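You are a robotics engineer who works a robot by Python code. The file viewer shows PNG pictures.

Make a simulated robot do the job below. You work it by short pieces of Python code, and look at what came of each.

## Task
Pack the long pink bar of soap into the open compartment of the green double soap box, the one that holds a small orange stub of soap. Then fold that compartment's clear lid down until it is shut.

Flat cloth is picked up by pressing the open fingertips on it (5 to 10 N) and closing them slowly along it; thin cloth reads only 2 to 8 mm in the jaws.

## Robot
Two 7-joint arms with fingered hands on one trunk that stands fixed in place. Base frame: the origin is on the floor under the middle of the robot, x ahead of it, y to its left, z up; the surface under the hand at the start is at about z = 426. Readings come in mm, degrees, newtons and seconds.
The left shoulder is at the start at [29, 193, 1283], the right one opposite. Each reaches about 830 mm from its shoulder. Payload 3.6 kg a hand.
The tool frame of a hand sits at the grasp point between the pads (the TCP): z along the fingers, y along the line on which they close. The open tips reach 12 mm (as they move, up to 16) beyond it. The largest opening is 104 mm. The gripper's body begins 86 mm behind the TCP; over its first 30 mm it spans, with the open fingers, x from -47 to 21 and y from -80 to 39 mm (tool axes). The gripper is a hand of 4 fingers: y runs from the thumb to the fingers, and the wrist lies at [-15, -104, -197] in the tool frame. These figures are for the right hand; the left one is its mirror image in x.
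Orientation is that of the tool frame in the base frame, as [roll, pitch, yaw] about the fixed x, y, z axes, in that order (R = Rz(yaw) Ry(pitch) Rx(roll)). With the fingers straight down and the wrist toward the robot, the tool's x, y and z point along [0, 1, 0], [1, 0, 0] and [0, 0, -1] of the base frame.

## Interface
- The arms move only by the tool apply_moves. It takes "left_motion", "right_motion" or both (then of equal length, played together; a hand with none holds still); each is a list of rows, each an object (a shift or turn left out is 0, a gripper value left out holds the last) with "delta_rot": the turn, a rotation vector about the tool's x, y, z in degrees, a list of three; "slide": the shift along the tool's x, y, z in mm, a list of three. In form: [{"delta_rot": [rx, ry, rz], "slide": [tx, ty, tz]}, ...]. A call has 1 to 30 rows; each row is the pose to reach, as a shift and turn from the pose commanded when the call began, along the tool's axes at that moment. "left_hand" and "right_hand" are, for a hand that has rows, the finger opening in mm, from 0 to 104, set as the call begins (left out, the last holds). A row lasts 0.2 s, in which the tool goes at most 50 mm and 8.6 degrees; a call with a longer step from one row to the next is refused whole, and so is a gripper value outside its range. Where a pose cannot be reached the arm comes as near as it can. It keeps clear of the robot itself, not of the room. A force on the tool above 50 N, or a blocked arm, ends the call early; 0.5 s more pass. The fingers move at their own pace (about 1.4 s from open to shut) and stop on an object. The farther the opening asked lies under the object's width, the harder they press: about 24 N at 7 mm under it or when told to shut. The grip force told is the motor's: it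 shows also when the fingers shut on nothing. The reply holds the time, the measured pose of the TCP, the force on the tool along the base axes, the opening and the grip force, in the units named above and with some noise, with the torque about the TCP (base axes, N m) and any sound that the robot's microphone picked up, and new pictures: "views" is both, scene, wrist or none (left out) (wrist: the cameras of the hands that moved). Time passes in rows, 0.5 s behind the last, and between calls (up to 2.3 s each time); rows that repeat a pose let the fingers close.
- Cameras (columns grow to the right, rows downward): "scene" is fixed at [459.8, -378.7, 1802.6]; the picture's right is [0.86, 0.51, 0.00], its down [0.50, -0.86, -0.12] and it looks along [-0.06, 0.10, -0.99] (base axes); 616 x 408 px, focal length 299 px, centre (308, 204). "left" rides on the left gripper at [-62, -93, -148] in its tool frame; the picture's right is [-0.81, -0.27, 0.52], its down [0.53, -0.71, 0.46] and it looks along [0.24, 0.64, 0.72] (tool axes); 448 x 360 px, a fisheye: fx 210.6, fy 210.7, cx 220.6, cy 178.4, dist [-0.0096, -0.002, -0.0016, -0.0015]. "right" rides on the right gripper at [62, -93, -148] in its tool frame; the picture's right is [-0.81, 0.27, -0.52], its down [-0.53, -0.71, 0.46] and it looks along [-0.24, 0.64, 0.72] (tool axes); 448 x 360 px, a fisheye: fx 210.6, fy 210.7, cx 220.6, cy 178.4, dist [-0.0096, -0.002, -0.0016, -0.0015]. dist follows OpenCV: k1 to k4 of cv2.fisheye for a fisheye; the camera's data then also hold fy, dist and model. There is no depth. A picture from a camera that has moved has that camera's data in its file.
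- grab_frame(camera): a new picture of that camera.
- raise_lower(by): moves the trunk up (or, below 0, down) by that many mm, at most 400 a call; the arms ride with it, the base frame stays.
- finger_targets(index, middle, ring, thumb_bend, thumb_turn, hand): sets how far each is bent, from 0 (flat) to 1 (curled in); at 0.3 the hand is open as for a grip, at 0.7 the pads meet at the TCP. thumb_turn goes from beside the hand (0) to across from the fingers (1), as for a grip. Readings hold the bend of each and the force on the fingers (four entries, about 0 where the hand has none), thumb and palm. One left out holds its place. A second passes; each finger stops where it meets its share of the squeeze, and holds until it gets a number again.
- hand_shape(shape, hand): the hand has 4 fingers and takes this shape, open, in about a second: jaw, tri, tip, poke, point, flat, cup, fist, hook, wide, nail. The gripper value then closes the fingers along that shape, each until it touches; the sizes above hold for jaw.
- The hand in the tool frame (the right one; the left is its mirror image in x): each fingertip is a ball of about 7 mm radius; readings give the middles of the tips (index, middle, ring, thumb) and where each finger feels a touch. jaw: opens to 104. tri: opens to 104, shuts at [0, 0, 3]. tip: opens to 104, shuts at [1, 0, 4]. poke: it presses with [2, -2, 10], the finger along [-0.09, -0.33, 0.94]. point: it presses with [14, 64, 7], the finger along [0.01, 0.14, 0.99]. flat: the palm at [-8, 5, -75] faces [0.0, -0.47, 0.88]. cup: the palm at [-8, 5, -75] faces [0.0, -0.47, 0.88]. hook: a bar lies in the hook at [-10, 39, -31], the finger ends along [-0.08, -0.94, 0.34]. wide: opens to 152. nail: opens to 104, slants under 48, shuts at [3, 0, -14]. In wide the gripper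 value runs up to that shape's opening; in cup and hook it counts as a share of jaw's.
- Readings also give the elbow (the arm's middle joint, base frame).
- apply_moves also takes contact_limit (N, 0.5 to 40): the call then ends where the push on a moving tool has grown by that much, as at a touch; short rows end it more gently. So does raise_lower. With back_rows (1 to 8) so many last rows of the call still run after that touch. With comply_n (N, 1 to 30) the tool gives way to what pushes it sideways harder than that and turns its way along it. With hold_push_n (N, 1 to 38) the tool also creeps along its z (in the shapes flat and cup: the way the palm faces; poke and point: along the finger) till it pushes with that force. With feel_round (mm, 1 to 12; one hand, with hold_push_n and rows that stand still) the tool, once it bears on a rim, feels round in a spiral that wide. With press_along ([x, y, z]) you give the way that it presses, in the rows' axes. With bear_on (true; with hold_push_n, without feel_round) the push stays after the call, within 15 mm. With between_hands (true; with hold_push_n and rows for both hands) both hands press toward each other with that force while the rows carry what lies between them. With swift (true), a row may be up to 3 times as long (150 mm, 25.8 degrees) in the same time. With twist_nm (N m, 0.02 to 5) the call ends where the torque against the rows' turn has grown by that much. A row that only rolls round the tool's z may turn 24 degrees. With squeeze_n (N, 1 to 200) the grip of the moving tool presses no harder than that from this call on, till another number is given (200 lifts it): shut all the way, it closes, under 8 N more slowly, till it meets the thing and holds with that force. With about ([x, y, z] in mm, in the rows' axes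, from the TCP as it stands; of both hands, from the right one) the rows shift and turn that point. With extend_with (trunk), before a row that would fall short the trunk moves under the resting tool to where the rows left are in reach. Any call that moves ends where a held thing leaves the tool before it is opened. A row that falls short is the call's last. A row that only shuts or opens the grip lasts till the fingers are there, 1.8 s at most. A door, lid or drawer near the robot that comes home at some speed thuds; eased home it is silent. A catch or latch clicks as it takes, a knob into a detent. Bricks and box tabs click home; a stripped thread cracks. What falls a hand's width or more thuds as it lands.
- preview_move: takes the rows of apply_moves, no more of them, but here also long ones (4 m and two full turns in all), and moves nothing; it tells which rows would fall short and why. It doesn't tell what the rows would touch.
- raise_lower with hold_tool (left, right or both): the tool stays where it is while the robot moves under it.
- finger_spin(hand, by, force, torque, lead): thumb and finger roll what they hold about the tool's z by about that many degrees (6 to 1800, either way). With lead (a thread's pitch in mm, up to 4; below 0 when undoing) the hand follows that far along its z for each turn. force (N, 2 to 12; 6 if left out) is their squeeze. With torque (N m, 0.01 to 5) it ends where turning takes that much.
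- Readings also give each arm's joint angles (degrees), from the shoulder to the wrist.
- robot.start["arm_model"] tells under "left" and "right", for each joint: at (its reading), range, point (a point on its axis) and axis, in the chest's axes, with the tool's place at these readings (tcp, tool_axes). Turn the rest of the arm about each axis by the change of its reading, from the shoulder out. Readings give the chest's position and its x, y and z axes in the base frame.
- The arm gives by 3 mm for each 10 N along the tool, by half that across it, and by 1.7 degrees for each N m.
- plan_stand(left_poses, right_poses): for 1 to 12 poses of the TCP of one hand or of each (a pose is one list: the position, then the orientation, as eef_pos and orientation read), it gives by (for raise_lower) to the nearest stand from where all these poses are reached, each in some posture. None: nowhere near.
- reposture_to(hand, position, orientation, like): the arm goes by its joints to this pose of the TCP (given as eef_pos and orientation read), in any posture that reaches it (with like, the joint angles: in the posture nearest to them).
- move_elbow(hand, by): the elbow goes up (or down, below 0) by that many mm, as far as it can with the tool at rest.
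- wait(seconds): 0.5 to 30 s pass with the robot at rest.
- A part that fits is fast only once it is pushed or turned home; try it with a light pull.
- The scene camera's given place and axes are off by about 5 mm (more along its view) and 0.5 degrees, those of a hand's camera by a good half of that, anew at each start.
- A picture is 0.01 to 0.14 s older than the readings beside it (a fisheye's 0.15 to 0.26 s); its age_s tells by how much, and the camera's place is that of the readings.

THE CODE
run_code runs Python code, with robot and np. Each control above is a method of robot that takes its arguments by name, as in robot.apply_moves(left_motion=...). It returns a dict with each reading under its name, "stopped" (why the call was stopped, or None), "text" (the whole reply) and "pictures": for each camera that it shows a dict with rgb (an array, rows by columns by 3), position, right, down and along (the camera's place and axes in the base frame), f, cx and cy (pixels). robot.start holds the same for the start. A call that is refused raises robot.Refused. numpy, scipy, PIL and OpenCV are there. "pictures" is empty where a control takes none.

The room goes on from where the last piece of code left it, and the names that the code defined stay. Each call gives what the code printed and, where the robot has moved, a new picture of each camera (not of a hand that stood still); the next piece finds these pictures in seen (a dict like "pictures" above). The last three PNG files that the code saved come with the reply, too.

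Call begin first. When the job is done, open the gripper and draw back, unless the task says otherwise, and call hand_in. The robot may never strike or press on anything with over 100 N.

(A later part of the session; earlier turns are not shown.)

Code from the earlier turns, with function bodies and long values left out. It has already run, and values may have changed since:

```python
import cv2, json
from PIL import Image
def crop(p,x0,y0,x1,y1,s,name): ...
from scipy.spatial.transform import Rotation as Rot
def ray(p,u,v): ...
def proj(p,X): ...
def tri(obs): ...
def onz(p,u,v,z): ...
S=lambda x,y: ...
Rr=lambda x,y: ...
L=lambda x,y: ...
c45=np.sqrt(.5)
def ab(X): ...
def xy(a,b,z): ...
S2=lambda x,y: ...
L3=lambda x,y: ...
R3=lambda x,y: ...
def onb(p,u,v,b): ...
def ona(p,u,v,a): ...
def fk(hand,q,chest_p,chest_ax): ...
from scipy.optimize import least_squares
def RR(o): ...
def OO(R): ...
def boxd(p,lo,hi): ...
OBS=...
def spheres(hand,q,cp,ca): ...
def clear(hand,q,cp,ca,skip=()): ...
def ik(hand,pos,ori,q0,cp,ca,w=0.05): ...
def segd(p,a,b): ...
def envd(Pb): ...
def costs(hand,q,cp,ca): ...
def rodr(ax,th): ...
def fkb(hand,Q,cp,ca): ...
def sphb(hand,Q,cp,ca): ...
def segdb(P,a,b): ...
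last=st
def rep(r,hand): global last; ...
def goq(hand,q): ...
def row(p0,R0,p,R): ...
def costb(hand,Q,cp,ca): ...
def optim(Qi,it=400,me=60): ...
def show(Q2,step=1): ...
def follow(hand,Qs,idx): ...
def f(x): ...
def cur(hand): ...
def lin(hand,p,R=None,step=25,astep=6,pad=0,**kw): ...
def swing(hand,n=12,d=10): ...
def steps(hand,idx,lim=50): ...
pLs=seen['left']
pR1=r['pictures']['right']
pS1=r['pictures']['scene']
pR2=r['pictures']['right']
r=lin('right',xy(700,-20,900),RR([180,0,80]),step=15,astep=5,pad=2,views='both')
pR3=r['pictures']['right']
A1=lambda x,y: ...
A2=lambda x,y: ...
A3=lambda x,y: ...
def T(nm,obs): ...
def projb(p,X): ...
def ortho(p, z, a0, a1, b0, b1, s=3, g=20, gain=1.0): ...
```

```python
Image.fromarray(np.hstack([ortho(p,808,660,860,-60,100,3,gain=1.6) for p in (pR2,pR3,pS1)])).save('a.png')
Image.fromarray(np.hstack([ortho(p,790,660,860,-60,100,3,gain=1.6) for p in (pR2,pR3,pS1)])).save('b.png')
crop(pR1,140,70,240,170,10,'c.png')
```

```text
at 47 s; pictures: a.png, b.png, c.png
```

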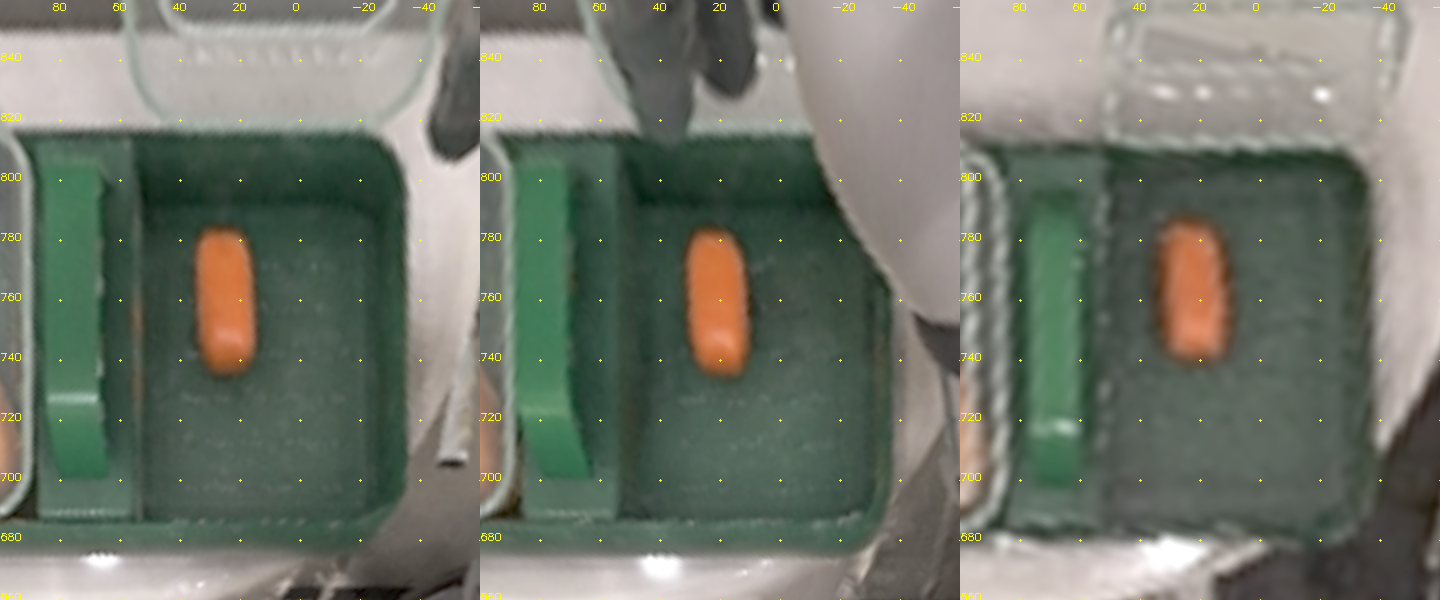

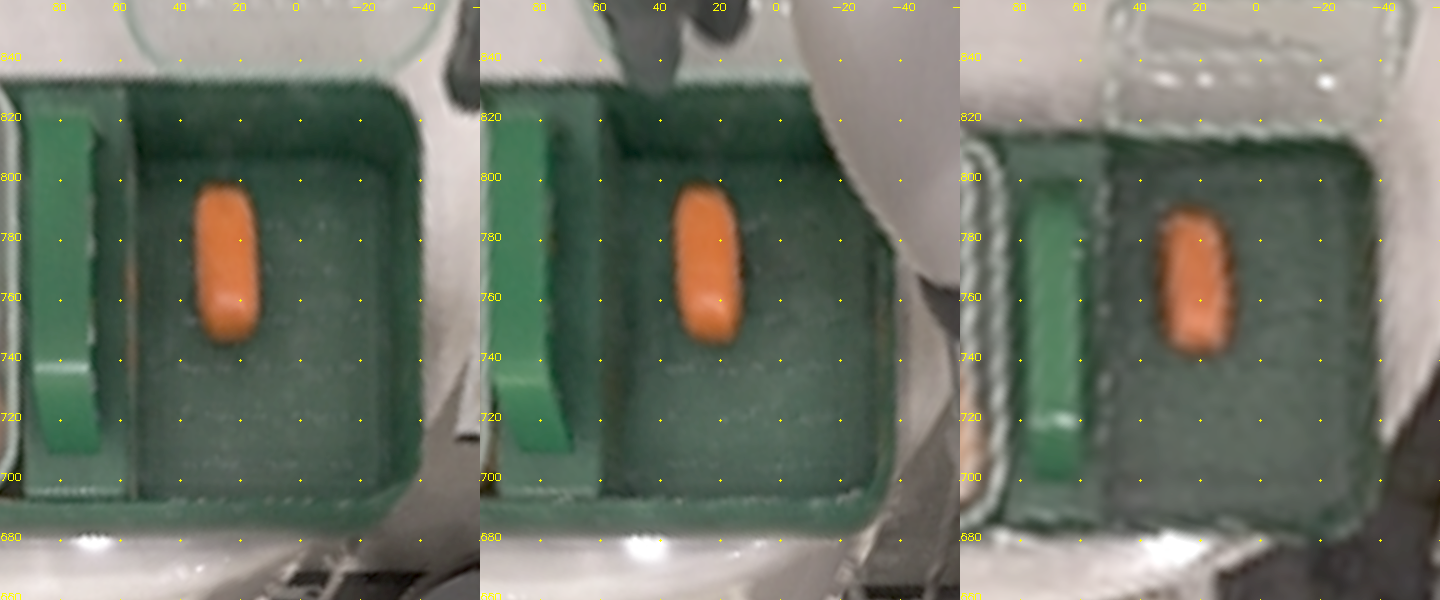

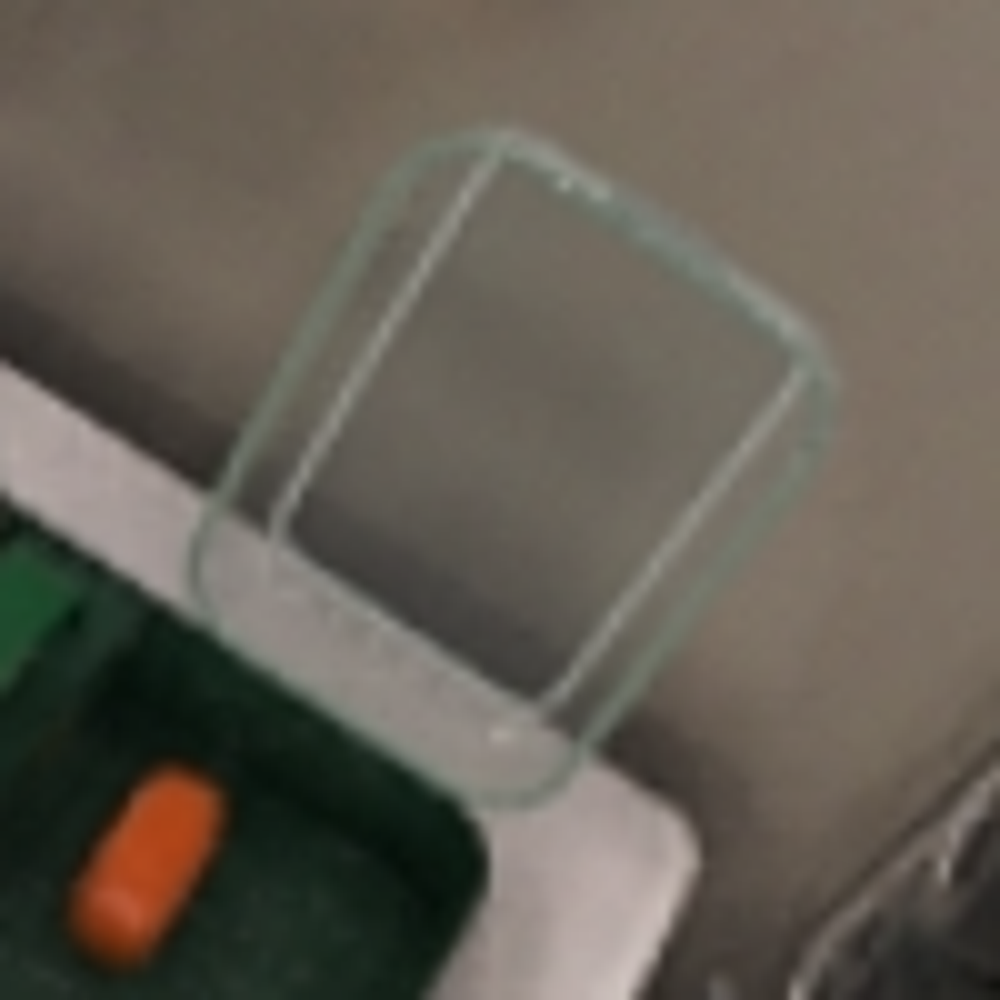

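```python
OBS['knob']=([180,-505,950],[330,-425,1160]);LO=np.array([OBS[k][0] for k in OBS],float);HI=np.array([OBS[k][1] for k in OBS],float)
r=lin('right',xy(600,0,930),RR([180,0,60]),step=20,astep=5)
r=lin('right',xy(480,80,900),RR([180,0,45]),step=20,astep=5)
for d in (-40,-40):
    r=robot.raise_lower(by=d);rep(r,'right');rep(r,'left')
```

```text
stop None | t 48.9 pos [ 425.3 -423.5  930.8] ab [600.2   1.3 930.8] ori [-179.9   -0.1   60. ] F [-0.3 -0.6  0.2] open 103.6 grip 0.1
    q [ 10.1  53.   -6.1 105.1  26.2 -70.2  49.3] elb [ 341.  -279.  1114.7] clear (84, 'fore', 'knob') chest [ -11.    -0.9 1309.4] 8.7
stop None | t 51.0 pos [ 393.9 -284.1  900.5] ab [479.4  77.6 900.5] ori [179.8  -0.1  45.1] F [ 0.2  0.2 -0.5] open 103.6 grip 0.0
    q [ 13.5  33.9 -21.2 115.9  -1.5 -94.1  70.8] elb [ 292.7 -212.8 1045.9] clear (153, 'fing', 'tank') chest [ -10.9   -0.3 1310.3] 8.4
stop None | t 52.1 pos [ 394.8 -283.8  861.1] ab [479.8  78.5 861.1] ori [-179.8   -0.1   44.8] F [ 0.3  0.8 -0.5] open 103.6 grip 0.0
    q [ 12.1  13.3  -3.  121.7 -15.3 -91.9  48.5] elb [ 218.4 -154.4  961.2] clear (130, 'fing', 'tank') chest [  19.8    0.8 1273.5] 17.0
stop None | t 52.1 pos [ 50.4 320.7 692.4] ab [-191.1  262.4  692.4] ori [-179.8    0.2   90. ] F [-0.2 -0.5  0. ] open 103.6 grip 0.1
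    q [-50.5  23.7   7.  104.6  42.5  -2.  -17.7] elb [-373.9   75.5 1135. ] clear (132, 'fing', 'sink') chest [  19.8    0.8 1273.5] 17.0
stop None | t 53.2 pos [ 394.8 -282.   821.7] ab [478.6  79.8 821.7] ori [179.9  -0.3  44.9] F [0.1 0.2 0.1] open 103.6 grip 0.2
    q [ 15.7  -3.6   7.9 126.  -23.1 -86.7  31. ] elb [157.6 -91.9 910.1] clear (110, 'fing', 'tank') chest [  38.6   -0.3 1227.4] 23.1
stop None | t 53.2 pos [ 49.3 319.3 651.1] ab [-190.9  260.6  651.1] ori [-179.6    0.2   90. ] F [-0.8  0.8  0.3] open 103.6 grip 0.0
    q [-47.4  24.4   6.6 104.8  27.5   1.   -2.2] elb [-371.2   88.7 1100. ] clear (132, 'fing', 'sink') chest [  38.6   -0.3 1227.4] 23.1
at 53 s; pictures: scene, right, left
```

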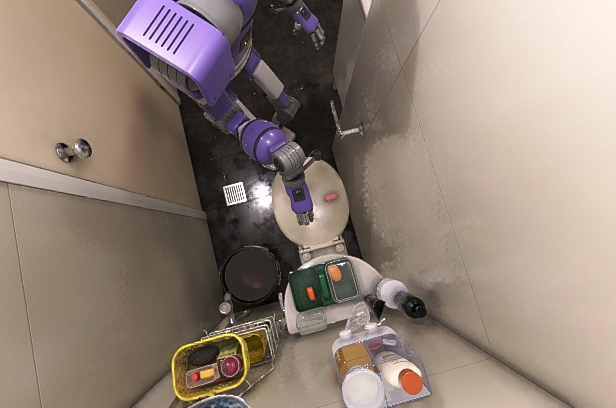

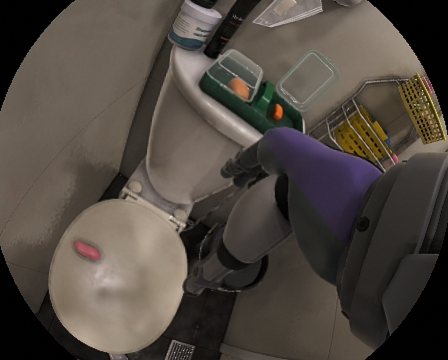

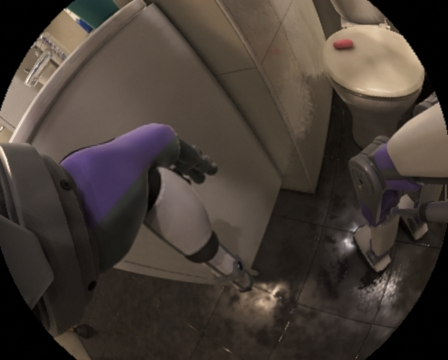

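```python
pR4=seen['right'];pLs2=seen['left']
r=lin('right',xy(450,100,700),RR([180,0,45]),step=20,astep=5)
for d in (-50,-50):
    r=robot.raise_lower(by=d);rep(r,'right');rep(r,'left')
lin('right',xy(434,208,435),RR([180,0,45]),preview=True)
```

```text
stop None | t 55.2 pos [ 387.3 -249.1  697.4] ab [450.   97.7 697.4] ori [-179.9    0.2   44.8] F [-0.9  0.3 -0.8] open 103.6 grip 0.1
    q [ 11.7  11.9 -11.5 105.7 -23.6 -73.7  63.5] elb [ 194.9 -160.7  917.1] clear (92, 'cam', 'holder') chest [  37.3   -0.3 1227.3] 23.3
stop None | t 56.4 pos [ 390.4 -249.1  648.9] ab [452.2  99.9 648.9] ori [-179.9    0.3   44.8] F [-0.3 -0.3  0.1] open 103.6 grip 0.2
    q [ 14.4  12.3 -11.5 108.7 -23.9 -74.7  63.5] elb [ 196.9 -162.6  865.2] clear (85, 'cam', 'holder') chest [  52.7   -0.2 1177.1] 28.2
stop None | t 56.4 pos [ 49.2 319.4 602.7] ab [-191.1  260.6  602.7] ori [-179.8    0.    89.9] F [-0.9 -0.2 -0.4] open 103.6 grip 0.1
    q [-44.4  23.8   6.9 104.8  20.5   3.1   4.2] elb [-363.2   93.7 1054.2] clear (133, 'fing', 'sink') chest [  52.7   -0.2 1177.1] 28.2
stop None | t 57.7 pos [ 388.4 -248.   598.9] ab [450.   99.3 598.9] ori [-179.8    0.1   44.8] F [-0.1  0.5  1. ] open 103.6 grip 0.1
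    q [ 16.   12.1 -11.1 109.7 -24.1 -73.9  63.6] elb [ 197.5 -160.9  816.9] clear (84, 'cam', 'holder') chest [  62.3    0.5 1128.7] 31.6
stop None | t 57.7 pos [ 48.9 319.9 553. ] ab [-191.6  260.8  553. ] ori [-179.8    0.    89.9] F [-0.5 -0.4 -0.9] open 103.6 grip 0.0
    q [-41.5  23.4   6.8 103.7  15.8   4.7   8.5] elb [-358.6   96.7 1010.6] clear (132, 'fing', 'sink') chest [  62.3    0.5 1128.7] 31.6
every row is in reach
at 58 s; pictures: scene, right, left
```

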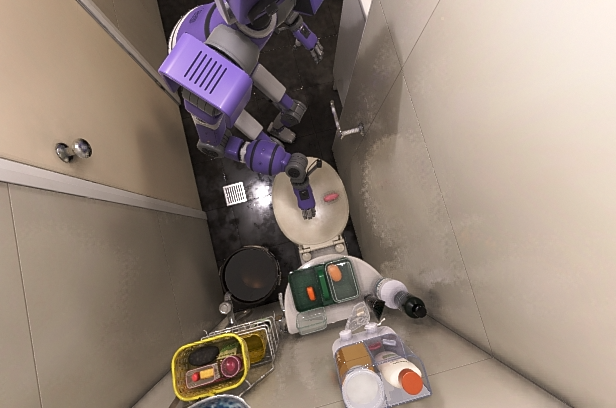

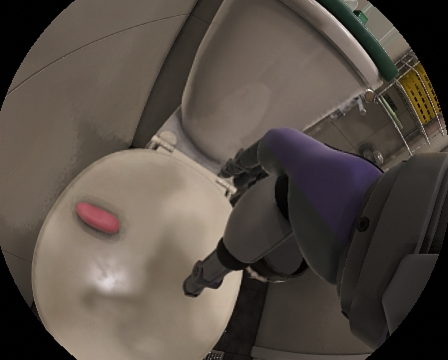

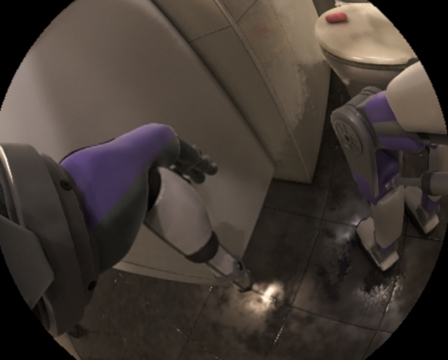

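```python
pR5=seen['right'];pLs3=seen['left']
r=lin('right',xy(450,150,505),RR([180,0,45]),step=15,astep=5,pad=2,views='both');pR6=r['pictures']['right']
r=lin('right',xy(390,170,505),RR([180,0,45]),step=15,astep=5,pad=2,views='both');pR7=r['pictures']['right']
def pinkmask(p,near,rad):
    im=p['rgb'].astype(float);s=(im[...,0]-im[...,1])/(im[...,0]+im[...,1]+20)
    u,v=proj(p,near);yy,xx=np.mgrid[:im.shape[0],:im.shape[1]]
    w=np.hypot(xx-u,yy-v)<rad
    return (s>0.17)&w&(im[...,2]>im[...,1]*0.95)
X0=xy(434,208,445)
views=[(pR4,25),(pR5,40),(pR6,50),(pR7,50),(pLs,20),(pLs3,20),(pS1,14)]
obs=[]
tiles=[]
for p,rad in views:
    m=pinkmask(p,X0,rad);ys,xs=np.nonzero(m);obs.append((p,xs.mean(),ys.mean()));print(m.sum(),xs.mean(),ys.mean())
    u,v=int(xs.mean()),int(ys.mean());im=np.pad(p['rgb'],((60,60),(60,60),(0,0)));tiles.append(cv2.resize(im[v+60-rad:v+60+rad,u+60-rad:u+60+rad],(350,350),interpolation=cv2.INTER_CUBIC))
Xs=T('soap',obs);T('soap R only',obs[:4]);T('soap R+L',obs[:6])
Image.fromarray(np.vstack([np.hstack(tiles[:4]),np.hstack(tiles[4:]+[tiles[0]*0])])).save('a.png')
Image.fromarray(np.hstack([ortho(p,Xs[2],380,490,150,270,4,g=10) for p in (pR5,pR6,pR7)])).save('b.png')
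```

```text
stop None | t 59.8 pos [ 425.2 -208.4  503.6] ab [448.  153.3 503.6] ori [-179.9    0.3   45.4] F [-0.1 -0.1  0.1] open 103.6 grip 0.1
    q [ 29.1  12.3 -25.1  81.2 -27.8 -63.9  82. ] elb [ 239.1 -109.9  809. ] clear (65, 'fing', 'bowl') chest [  62.2    0.8 1128.3] 31.6
stop None | t 61.3 pos [ 393.7 -159.5  507.4] ab [391.2 165.6 507.4] ori [179.9  -0.4  44.8] F [ 0.2  0.3 -0.2] open 103.6 grip 0.1
    q [ 27.6  12.5 -34.9  84.9 -30.6 -70.8  91.2] elb [ 229.2 -116.3  811. ] clear (51, 'cam', 'holder') chest [  62.2    0.9 1128.4] 31.6
262 86.63358778625954 249.90458015267177
751 97.56458055925432 217.4607190412783
1513 141.04626569729015 216.3013879709187
1216 172.4152960526316 184.35608552631578
56 347.5 64.58928571428571
54 336.6111111111111 15.38888888888889
75 330.0933333333333 197.02666666666667
soap [436.9 207.8 446.5] [2.  1.  1.8 2.3 1.  0.8 1.3]
soap R only [441.1 209.9 437.6] [0.6 0.6 0.7 0.5]
soap R+L [438.9 208.6 444.6] [1.2 0.4 0.7 2.  1.  1.2]
at 61 s; pictures: scene, right, a.png, b.png
```

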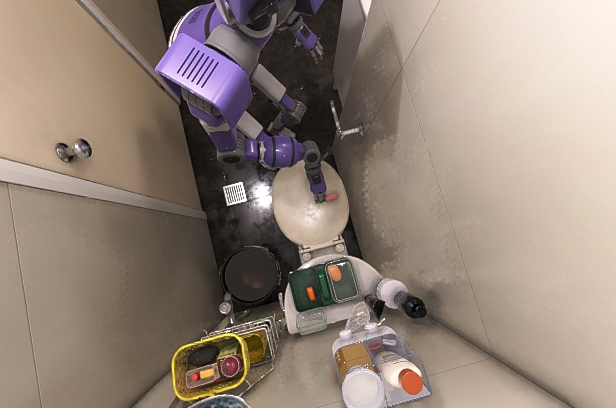

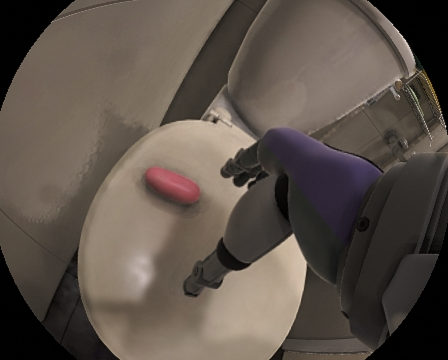

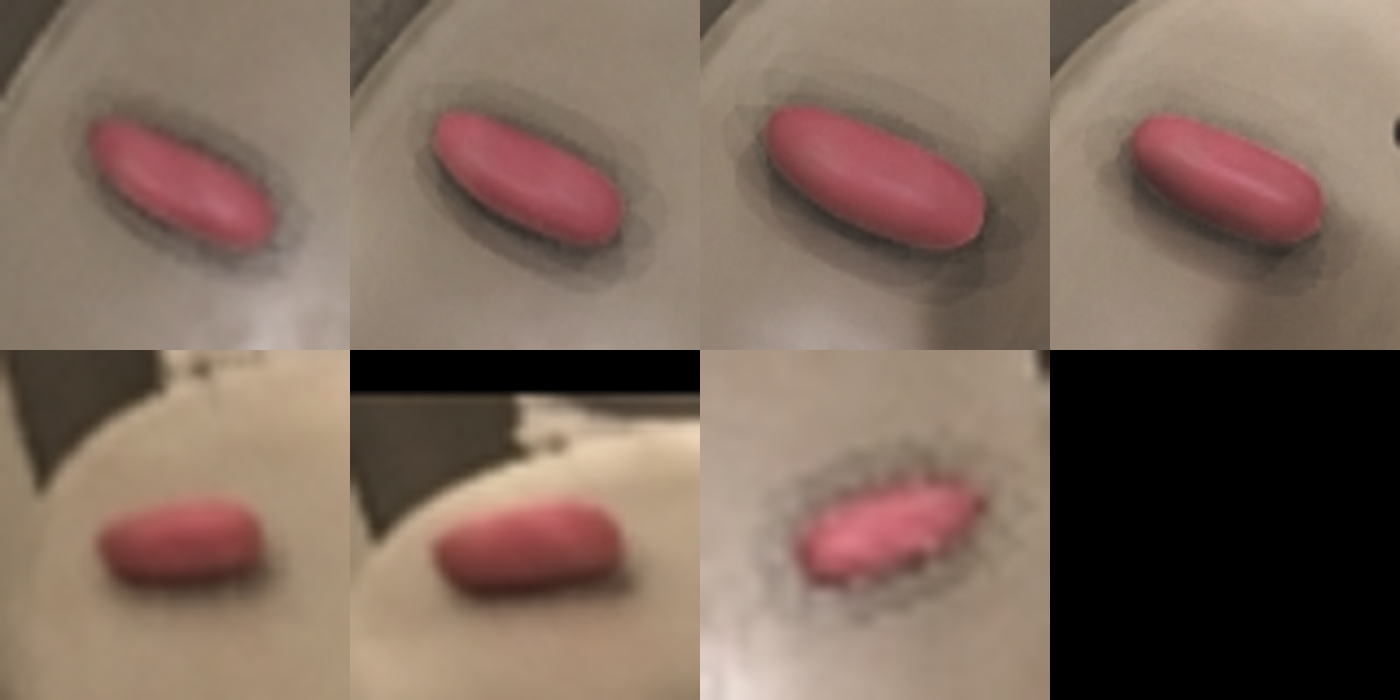

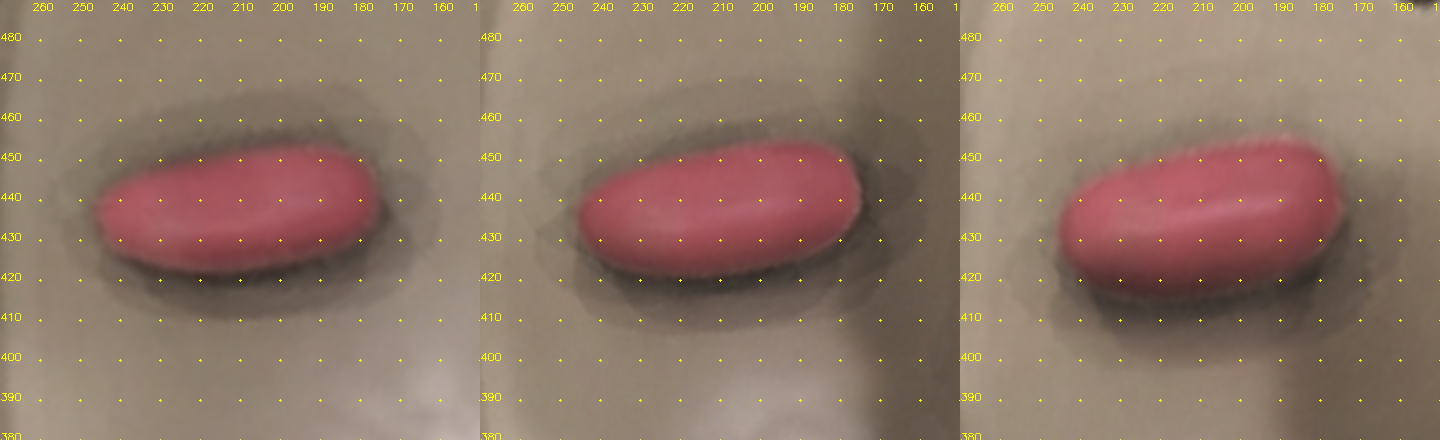

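```python
r=robot.hand_shape(shape='tri',hand='right');rep(r,'right');print(r['right_fingertips'],r['right_bend'])
p,R=cur('right')
r=lin('right',xy(400,165,505),RR([180,0,52]),right_hand=28,pad=6,views='wrist');print(r['right_fingertips'],r['right_bend'])
def mark(pic,pts,x0,y0,x1,y1,s,col=(0,255,255)):
    im=cv2.resize(pic['rgb'][y0:y1,x0:x1],None,fx=s,fy=s,interpolation=cv2.INTER_CUBIC)
    for X,rad in pts:
        u,v=proj(pic,X);rr=max(1,int(s*pic['f']*rad/np.linalg.norm(X-pic['position'])))
        cv2.circle(im,(int((u-x0+.5)*s),int((v-y0+.5)*s)),rr,col,1)
    return im
def tips(hand='right'):
    p,R=cur(hand);return [p+R@np.array(t) for t in last[hand+'_fingertips']]
pR8=r['pictures']['right']
Image.fromarray(mark(pR8,[(t,7) for t in tips()],120,120,320,310,5)).save('a.png')
```

```text
stop None | t 62.2 pos [ 393.8 -159.5  507.4] ab [391.2 165.7 507.4] ori [179.9  -0.4  44.8] F [ 0.5  0.2 -0.5] open 101.8 grip 0.1
    q [ 27.6  12.5 -34.8  84.9 -30.5 -70.8  91.1] elb [ 229.2 -116.3  811. ] clear (51, 'cam', 'holder') chest [  62.2    0.9 1128.4] 31.6
[[8.5, 57.5, 2.9], [-9.2, 58.3, 4.1], [-24.8, -7.8, -50.7], [0.0, -59.3, 2.2]] [0.31, 0.3, 0.92, 0.3, 0.97]
stop None | t 64.1 pos [ 401.  -166.4  504.4] ab [401.2 165.9 504.4] ori [-180.     0.1   52. ] F [-0.3  0.4  0.6] open 26.6 grip 0.0
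    q [ 28.7  16.2 -37.   85.1 -27.2 -66.7  87. ] elb [ 246.6 -126.5  812.6] clear (59, 'cam', 'holder') chest [  62.2    0.9 1128.3] 31.6
[[9.3, 18.1, 3.6], [-8.8, 18.8, 3.0], [-26.0, -6.6, -56.3], [-0.3, -17.9, 2.5]] [0.62, 0.62, 0.96, 0.6, 1.0]
at 64 s; pictures: scene, right, a.png
```

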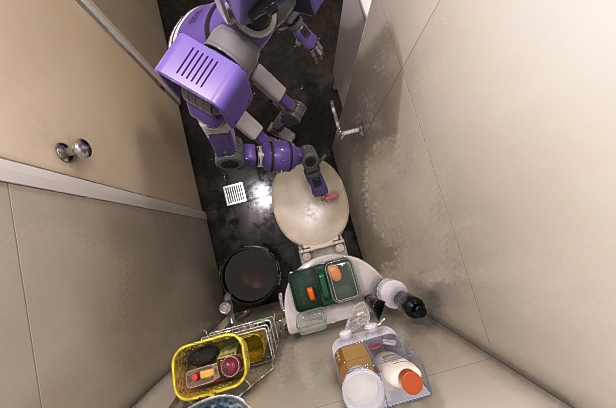

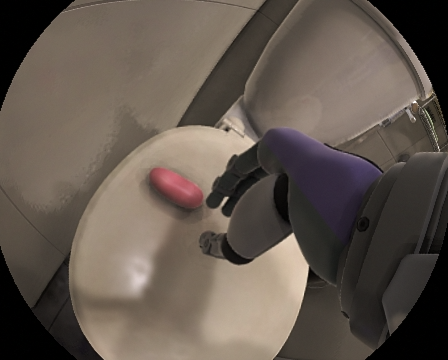

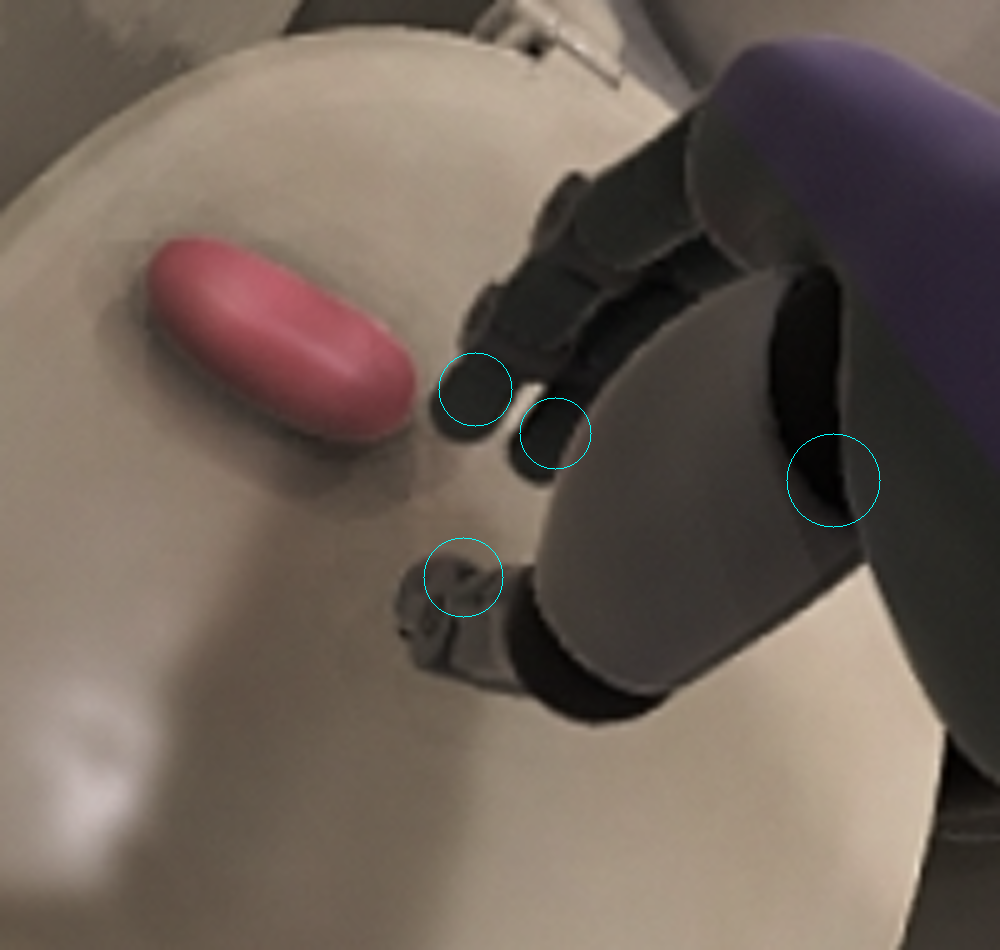

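```python
CAMC=np.array([[-0.81,0.27,-0.52],[-0.53,-0.71,0.46],[-0.24,0.64,0.72]])
def fix(p):
    q=dict(p);q['position']=np.array(p['position'])-2.6*np.array(p['down'])+1.2*np.array(p['right']);return q
def silh(p,X,rad,mf):
    up=4;im=cv2.resize(p['rgb'],None,fx=up,fy=up,interpolation=cv2.INTER_CUBIC).astype(float)
    u,v=proj(p,X);yy,xx=np.mgrid[:im.shape[0],:im.shape[1]]
    m=(mf(im)&(np.hypot(xx/up-u,yy/up-v)<rad)).astype(np.uint8)
    n,lab,stt,_=cv2.connectedComponentsWithStats(m);k=1+np.argmax(stt[1:,4]);ys,xs=np.nonzero(lab==k)
    return np.c_[(xs+.5)/up-.5,(ys+.5)/up-.5]
pink=lambda im:((im[...,0]-im[...,1])/(im[...,0]+im[...,1]+20)>0.19)&(im[...,2]>im[...,1]*0.9)
DIRS=np.c_[np.cos(np.linspace(0,2*np.pi,24,endpoint=False)),np.sin(np.linspace(0,2*np.pi,24,endpoint=False))]
U,V=np.meshgrid(np.linspace(-np.pi/2,np.pi/2,41),np.linspace(0,2*np.pi,48,endpoint=False));U=U.ravel();V=V.ravel()
sp=lambda x,e:np.sign(x)*np.abs(x)**e
def body(x):
    a,b,z,psi,Lh,w,h,k,e1,e2=x
    l=sp(np.sin(U),e1);rr=sp(np.cos(U),e1)*(1+k*l)
    s=Lh*l;t=w*rr*sp(np.cos(V),e2);zz=h*rr*sp(np.sin(V),e2);c,sn=np.cos(np.radians(psi)),np.sin(np.radians(psi))
    A=a-sn*s+c*t;B=b+c*s+sn*t
    return np.c_[(A+B)*c45,(B-A)*c45,z+zz]
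def fitbody(vs,x0,mf,rad):
    sups=[(silh(p,xy(*x0[:3]),rad,mf)@DIRS.T).max(0) for p in vs]
    def f(x):
        Pb=body(x);return np.r_[np.concatenate([(np.c_[projb(p,Pb)]@DIRS.T).max(0)-s for p,s in zip(vs,sups)]),3*(x[8:]-0.7),3*x[7]]
    r=least_squares(f,np.array(x0,float),loss='soft_l1');return r.x,np.sqrt(np.mean(r.fun**2))
xs_,e=fitbody([fix(p) for p in (pR4,pR5,pR6,pR7,pR8)],[443,210,440,7,36,14,13,0,.7,.7],pink,45);print(xs_.round(2).tolist(),e)
orange=lambda im:((im[...,0]-im[...,1])>25)
xo,e=fitbody([fix(p) for p in (pR1,pR2,pR3,pR4)],[766,23,798,0,20,10,8,0,.7,.7],orange,20);print(xo.round(2).tolist(),e)
```

```text
[441.69, 210.84, 442.82, 7.03, 35.37, 12.75, 16.63, -0.09, 0.8, 0.77] 0.5943455834550128
code36:14: RuntimeWarning: divide by zero encountered in power
  sp=lambda x,e:np.sign(x)*np.abs(x)**e
code36:14: RuntimeWarning: invalid value encountered in multiply
  sp=lambda x,e:np.sign(x)*np.abs(x)**e
[766.15, 23.04, 798.16, -0.0, 19.66, 10.16, 8.09, 0.26, 0.73, 0.0] 3.6242984947588694
at 64 s; pictures: none, as the robot has not moved
```

```python
def goto(hand,p,R,tol=1.0,n=2,**kw):
    r=lin(hand,p,R,**kw)
    kw.pop(hand+'_hand',None)
    for i in range(n):
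        if r['stopped'] or np.linalg.norm(cur(hand)[0]-p)<tol: break
        r=lin(hand,p,R,**kw)
    return r
Rg=RR([180,0,52])
r=lin('right',xy(441.9,209.5,500),Rg,right_hand=60,step=10,pad=2)
r=goto('right',xy(441.9,209.5,478),Rg,step=8,pad=2,views='wrist');pR9=r['pictures']['right']
xs2,e=fitbody([fix(p) for p in (pR4,pR5,pR6,pR7,pR8)],xs_,pink,45)
Image.fromarray(mark(fix(pR9),[(t,7) for t in tips()]+[(X,.2) for X in body(xs_)[::5]],120,120,320,310,5)).save('a.png')
```

```text
stop None | t 65.8 pos [ 461.6 -165.5  499. ] ab [443.4 209.4 499. ] ori [-180.     0.1   52. ] F [-0.2  1.1  0.5] open 57.9 grip 0.0
    q [ 38.4  11.8 -35.4  72.2 -24.8 -62.4  84.1] elb [268.9 -70.2 813.4] clear (41, 'fore', 'holder') chest [  62.1    0.8 1128.4] 31.6
stop None | t 66.9 pos [ 459.6 -164.1  478.4] ab [441.  209.  478.4] ori [-180.     0.1   52. ] F [-0.2 -0.1  0.1] open 57.9 grip 0.1
    q [ 39.3  10.1 -35.8  66.1 -26.8 -58.6  86.8] elb [267.3 -60.  812.5] clear (38, 'fing', 'bowl') chest [  62.2    0.9 1128.4] 31.6
stop None | t 67.6 pos [ 461.7 -163.3  477.3] ab [441.9 211.  477.3] ori [-180.     0.1   52. ] F [0.2 0.6 0.3] open 57.9 grip 0.0
    q [ 39.6  10.  -35.7  65.5 -26.8 -58.3  86.8] elb [264.7 -61.  812.3] clear (37, 'fing', 'bowl') chest [  62.2    0.9 1128.4] 31.6
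stop None | t 68.3 pos [ 459.7 -164.8  479. ] ab [441.6 208.5 479. ] ori [-180.    -0.3   52.1] F [-0.3  0.1  0.3] open 57.9 grip 0.0
    q [ 38.9  10.4 -35.6  66.5 -27.  -58.2  87.1] elb [265.5 -64.  811.5] clear (38, 'fing', 'bowl') chest [  62.3    0.9 1128.3] 31.6
at 68 s; pictures: scene, right, a.png
```

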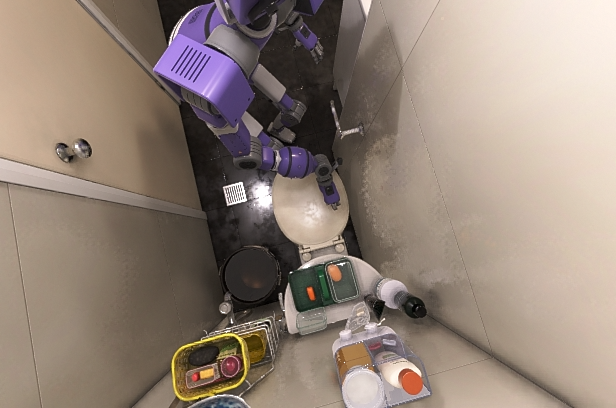

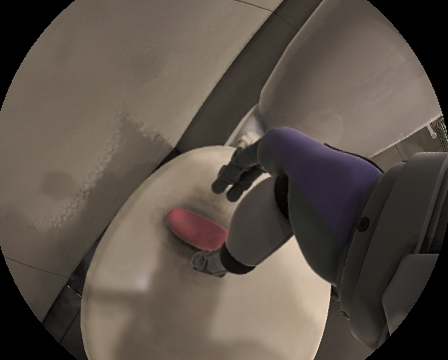

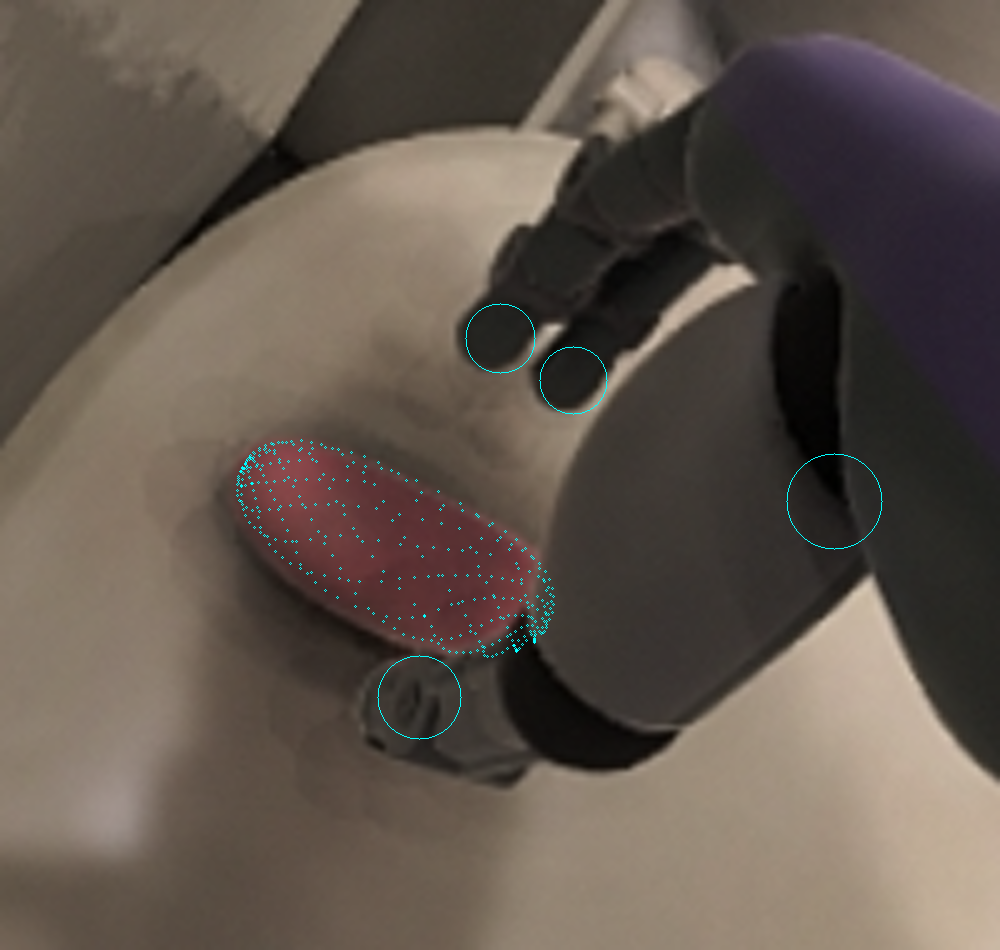

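```python
def rel(hand,d,n=None,pad=1,step=8,**kw):
    p0,R0=cur(hand);return lin(hand,p0+np.array(d,float),R0,step=step,pad=pad,**kw)
r=rel('right',[0,0,-34],contact_limit=3,views='both');pR10=r['pictures']['right']
print(r['right_finger forces'])
pl=robot.grab_frame(camera='left')['pictures']['left']
Image.fromarray(mark(fix(pR10),[(t,7) for t in tips()]+[(X,.2) for X in body(xs_)[::9]],120,120,320,310,5)).save('a.png')
Image.fromarray(mark(pl,[],300,0,380,50,12)).save('b.png')
```

```text
stop None | t 70.0 pos [ 459.8 -164.4  444. ] ab [441.4 208.9 444. ] ori [180.   -0.4  52. ] F [0.6 0.2 0.2] open 57.9 grip 0.0
    q [ 42.    7.  -36.1  53.5 -31.1 -50.9  92.7] elb [265.9 -39.4 814.3] clear (4, 'fing', 'bowl') chest [  62.2    0.9 1128.3] 31.6
[0.0, 0.0, 0.0, 0.0, 0.0, 0.0]
at 70 s; pictures: scene, right, a.png, b.png
```

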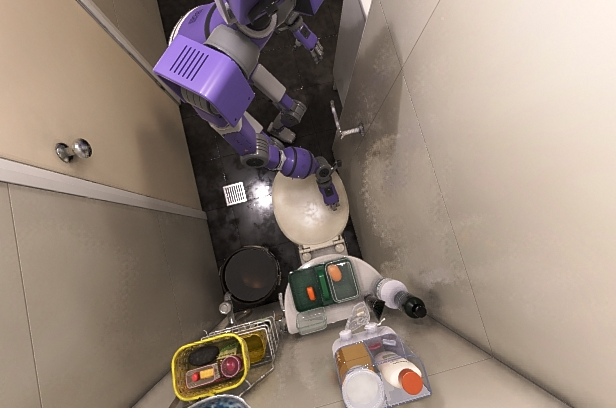

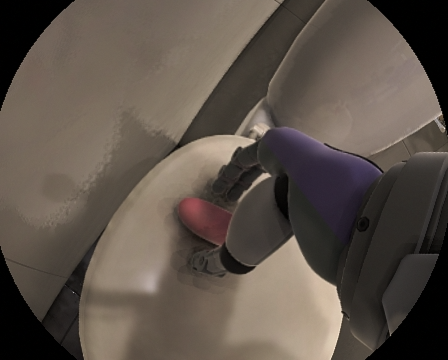

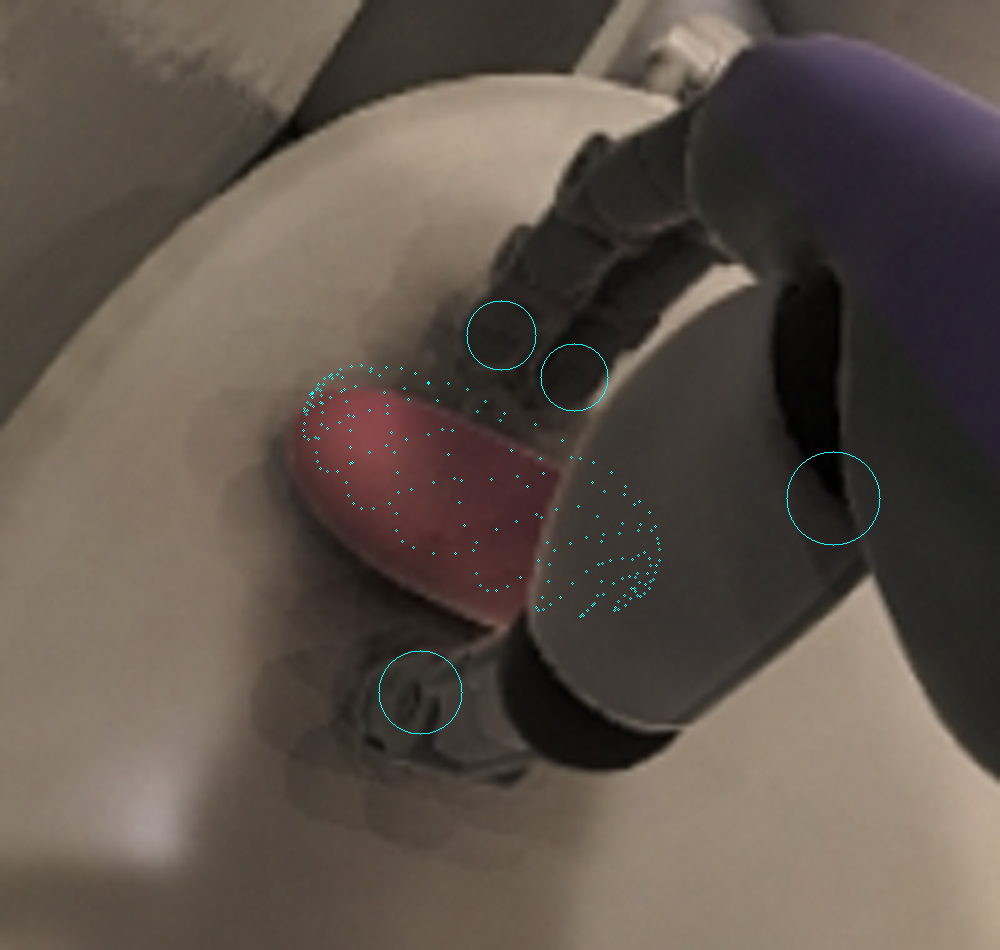

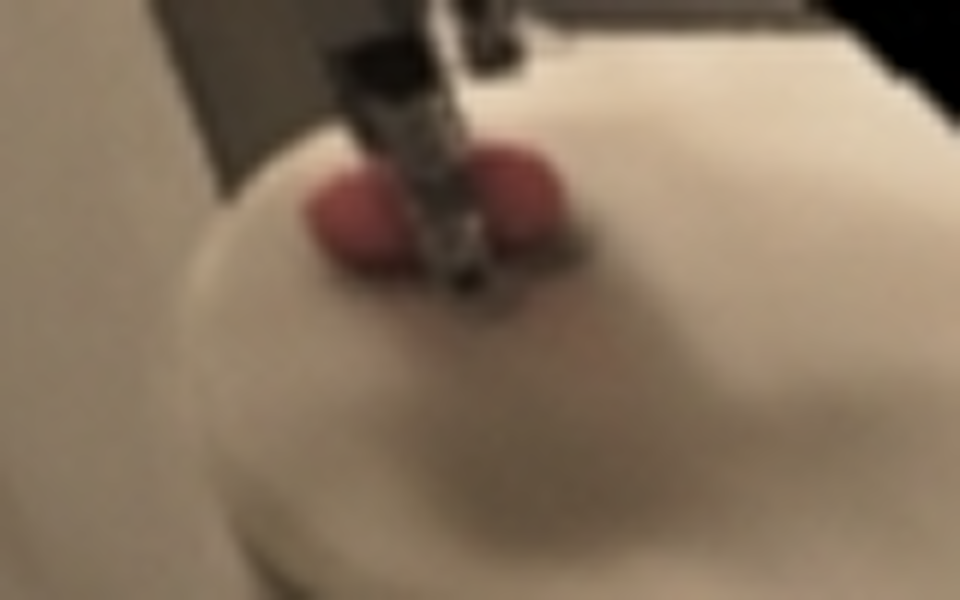

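```python
def avgframe(cam='right',n=4):
    ps=[robot.grab_frame(camera=cam)['pictures'][cam] for i in range(n)]
    q=dict(ps[0])
    for k in ('position','right','down','along'): q[k]=np.mean([p[k] for p in ps],0)
    q['rgb']=np.mean([p['rgb'].astype(float) for p in ps],0).round().astype(np.uint8)
    return q,ps
pR10,ps=avgframe()
for p in ps: print(p['position'],p['along']*100,proj(fix(p),xy(*xs_[:3])))
Image.fromarray(mark(fix(pR10),[(t,7) for t in tips()]+[(X,.2) for X in body(xs_)[::9]],120,120,320,310,5)).save('a.png')
```

```text
[423.7 -58.8 591.8] [ 36.1 -58.5 -72.6] [216.5 218.5]
[423.7 -58.8 591.8] [ 36.1 -58.5 -72.6] [216.5 218.5]
[423.7 -58.8 591.8] [ 36.1 -58.5 -72.6] [216.5 218.5]
[423.7 -58.8 591.8] [ 36.1 -58.5 -72.6] [216.5 218.5]
at 70 s; pictures: a.png
```

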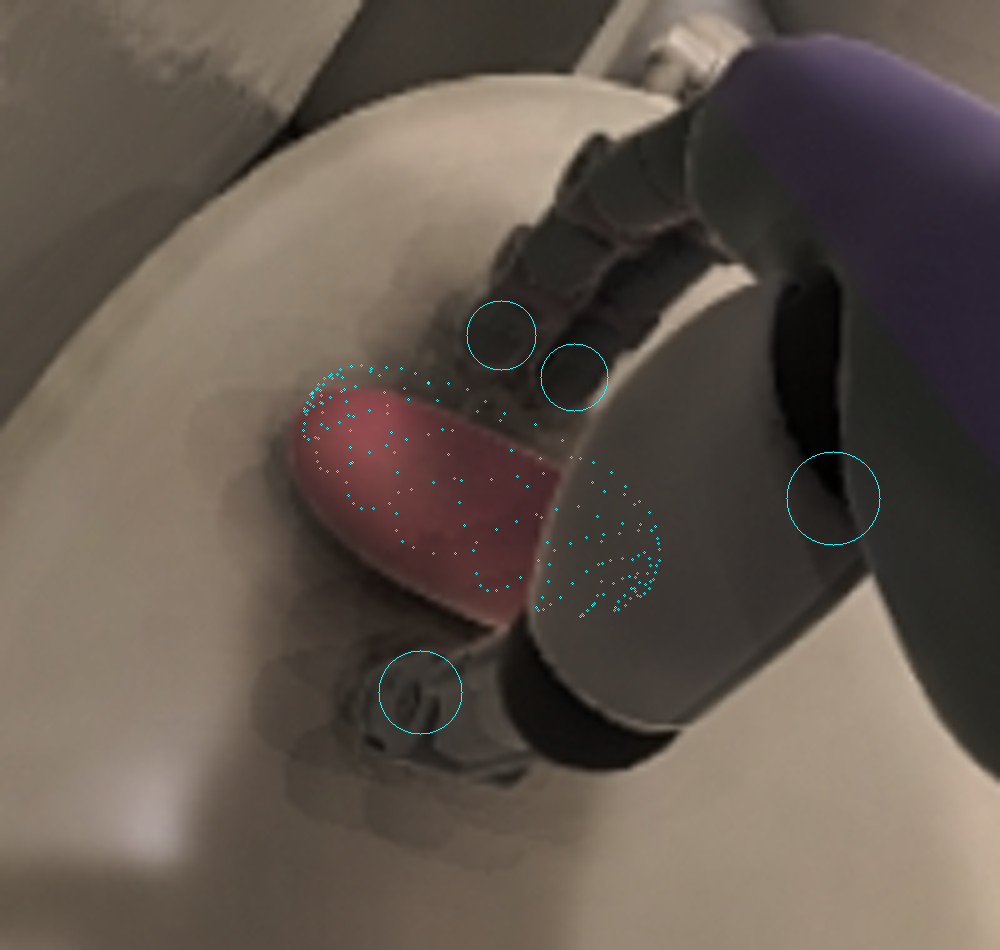

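```python
def avgframe(cam='right',n=4):
    global last
    ps=[];rs=[]
    for i in range(n):
        r=robot.wait(seconds=0.5);rs.append(r);ps.append(robot.grab_frame(camera=cam)['pictures'][cam])
    q=dict(ps[0])
    for k in ('position','right','down','along'): q[k]=np.mean([p[k] for p in ps],0)
    q['rgb']=np.mean([p['rgb'].astype(float) for p in ps],0).round().astype(np.uint8)
    last=dict(r);last['right_eef_pos']=np.mean([x['right_eef_pos'] for x in rs],0)
    last['right_orientation']=OO(Rot.from_matrix([RR(x['right_orientation']) for x in rs]).mean().as_matrix())
    return q,ps
pR10,ps=avgframe()
for p in ps: print(p['position'],p['along']*100,proj(fix(p),xy(*xs_[:3])))
print(ab(last['right_eef_pos']),last['right_orientation'])
def fit2(vs,x0,masks):
    sups=[(silh(p,xy(*x0[:3]),48,pink)@DIRS.T).max(0) for p in vs]
    def f(x):
        Pb=body(x);return np.r_[np.concatenate([((np.c_[projb(p,Pb)]@DIRS.T).max(0)-s)*m for p,s,m in zip(vs,sups,masks)]),3*(x[8:]-0.7),3*x[7]]
    r=least_squares(f,np.array(x0,float),loss='soft_l1');return r.x,[round(float(np.sqrt(np.mean(r.fun[i*24:i*24+24]**2))),2) for i in range(len(vs))]
part=(DIRS@np.array([0.9,0.43])<0.1)*1.5
xs2,e=fit2([fix(p) for p in (pR4,pR5,pR6,pR7,pR8,pR9,pR10)],xs_,[1]*5+[part]*2);print(xs2.round(2).tolist(),e)
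xs3,e=fit2([p for p in (pR4,pR5,pR6,pR7,pR8,pR9,pR10)],xs_,[1]*5+[part]*2);print(xs3.round(2).tolist(),e)
Image.fromarray(mark(fix(pR10),[(t,7) for t in tips()]+[(X,.2) for X in body(xs2)[::9]],120,120,320,310,5)).save('a.png')
```

```text
[423.7 -58.6 592.1] [ 36.2 -58.5 -72.6] [216.6 218.7]
[423.6 -58.8 592. ] [ 36.1 -58.5 -72.6] [216.4 218.5]
[423.6 -58.8 592. ] [ 36.1 -58.5 -72.6] [216.4 218.5]
[423.7 -58.7 592. ] [ 36.1 -58.5 -72.6] [216.6 218.6]
[441.4 208.9 444.2] [180.   -0.4  52. ]
[441.69, 210.75, 442.08, 7.19, 35.49, 12.8, 16.79, -0.1, 0.81, 0.78] [0.87, 0.54, 0.43, 0.55, 0.66, 0.4, 0.91]
[439.36, 210.23, 440.66, 7.23, 35.42, 12.81, 16.41, -0.1, 0.81, 0.76] [0.9, 0.55, 0.43, 0.54, 0.63, 0.39, 0.94]
at 72 s; pictures: scene, a.png
```

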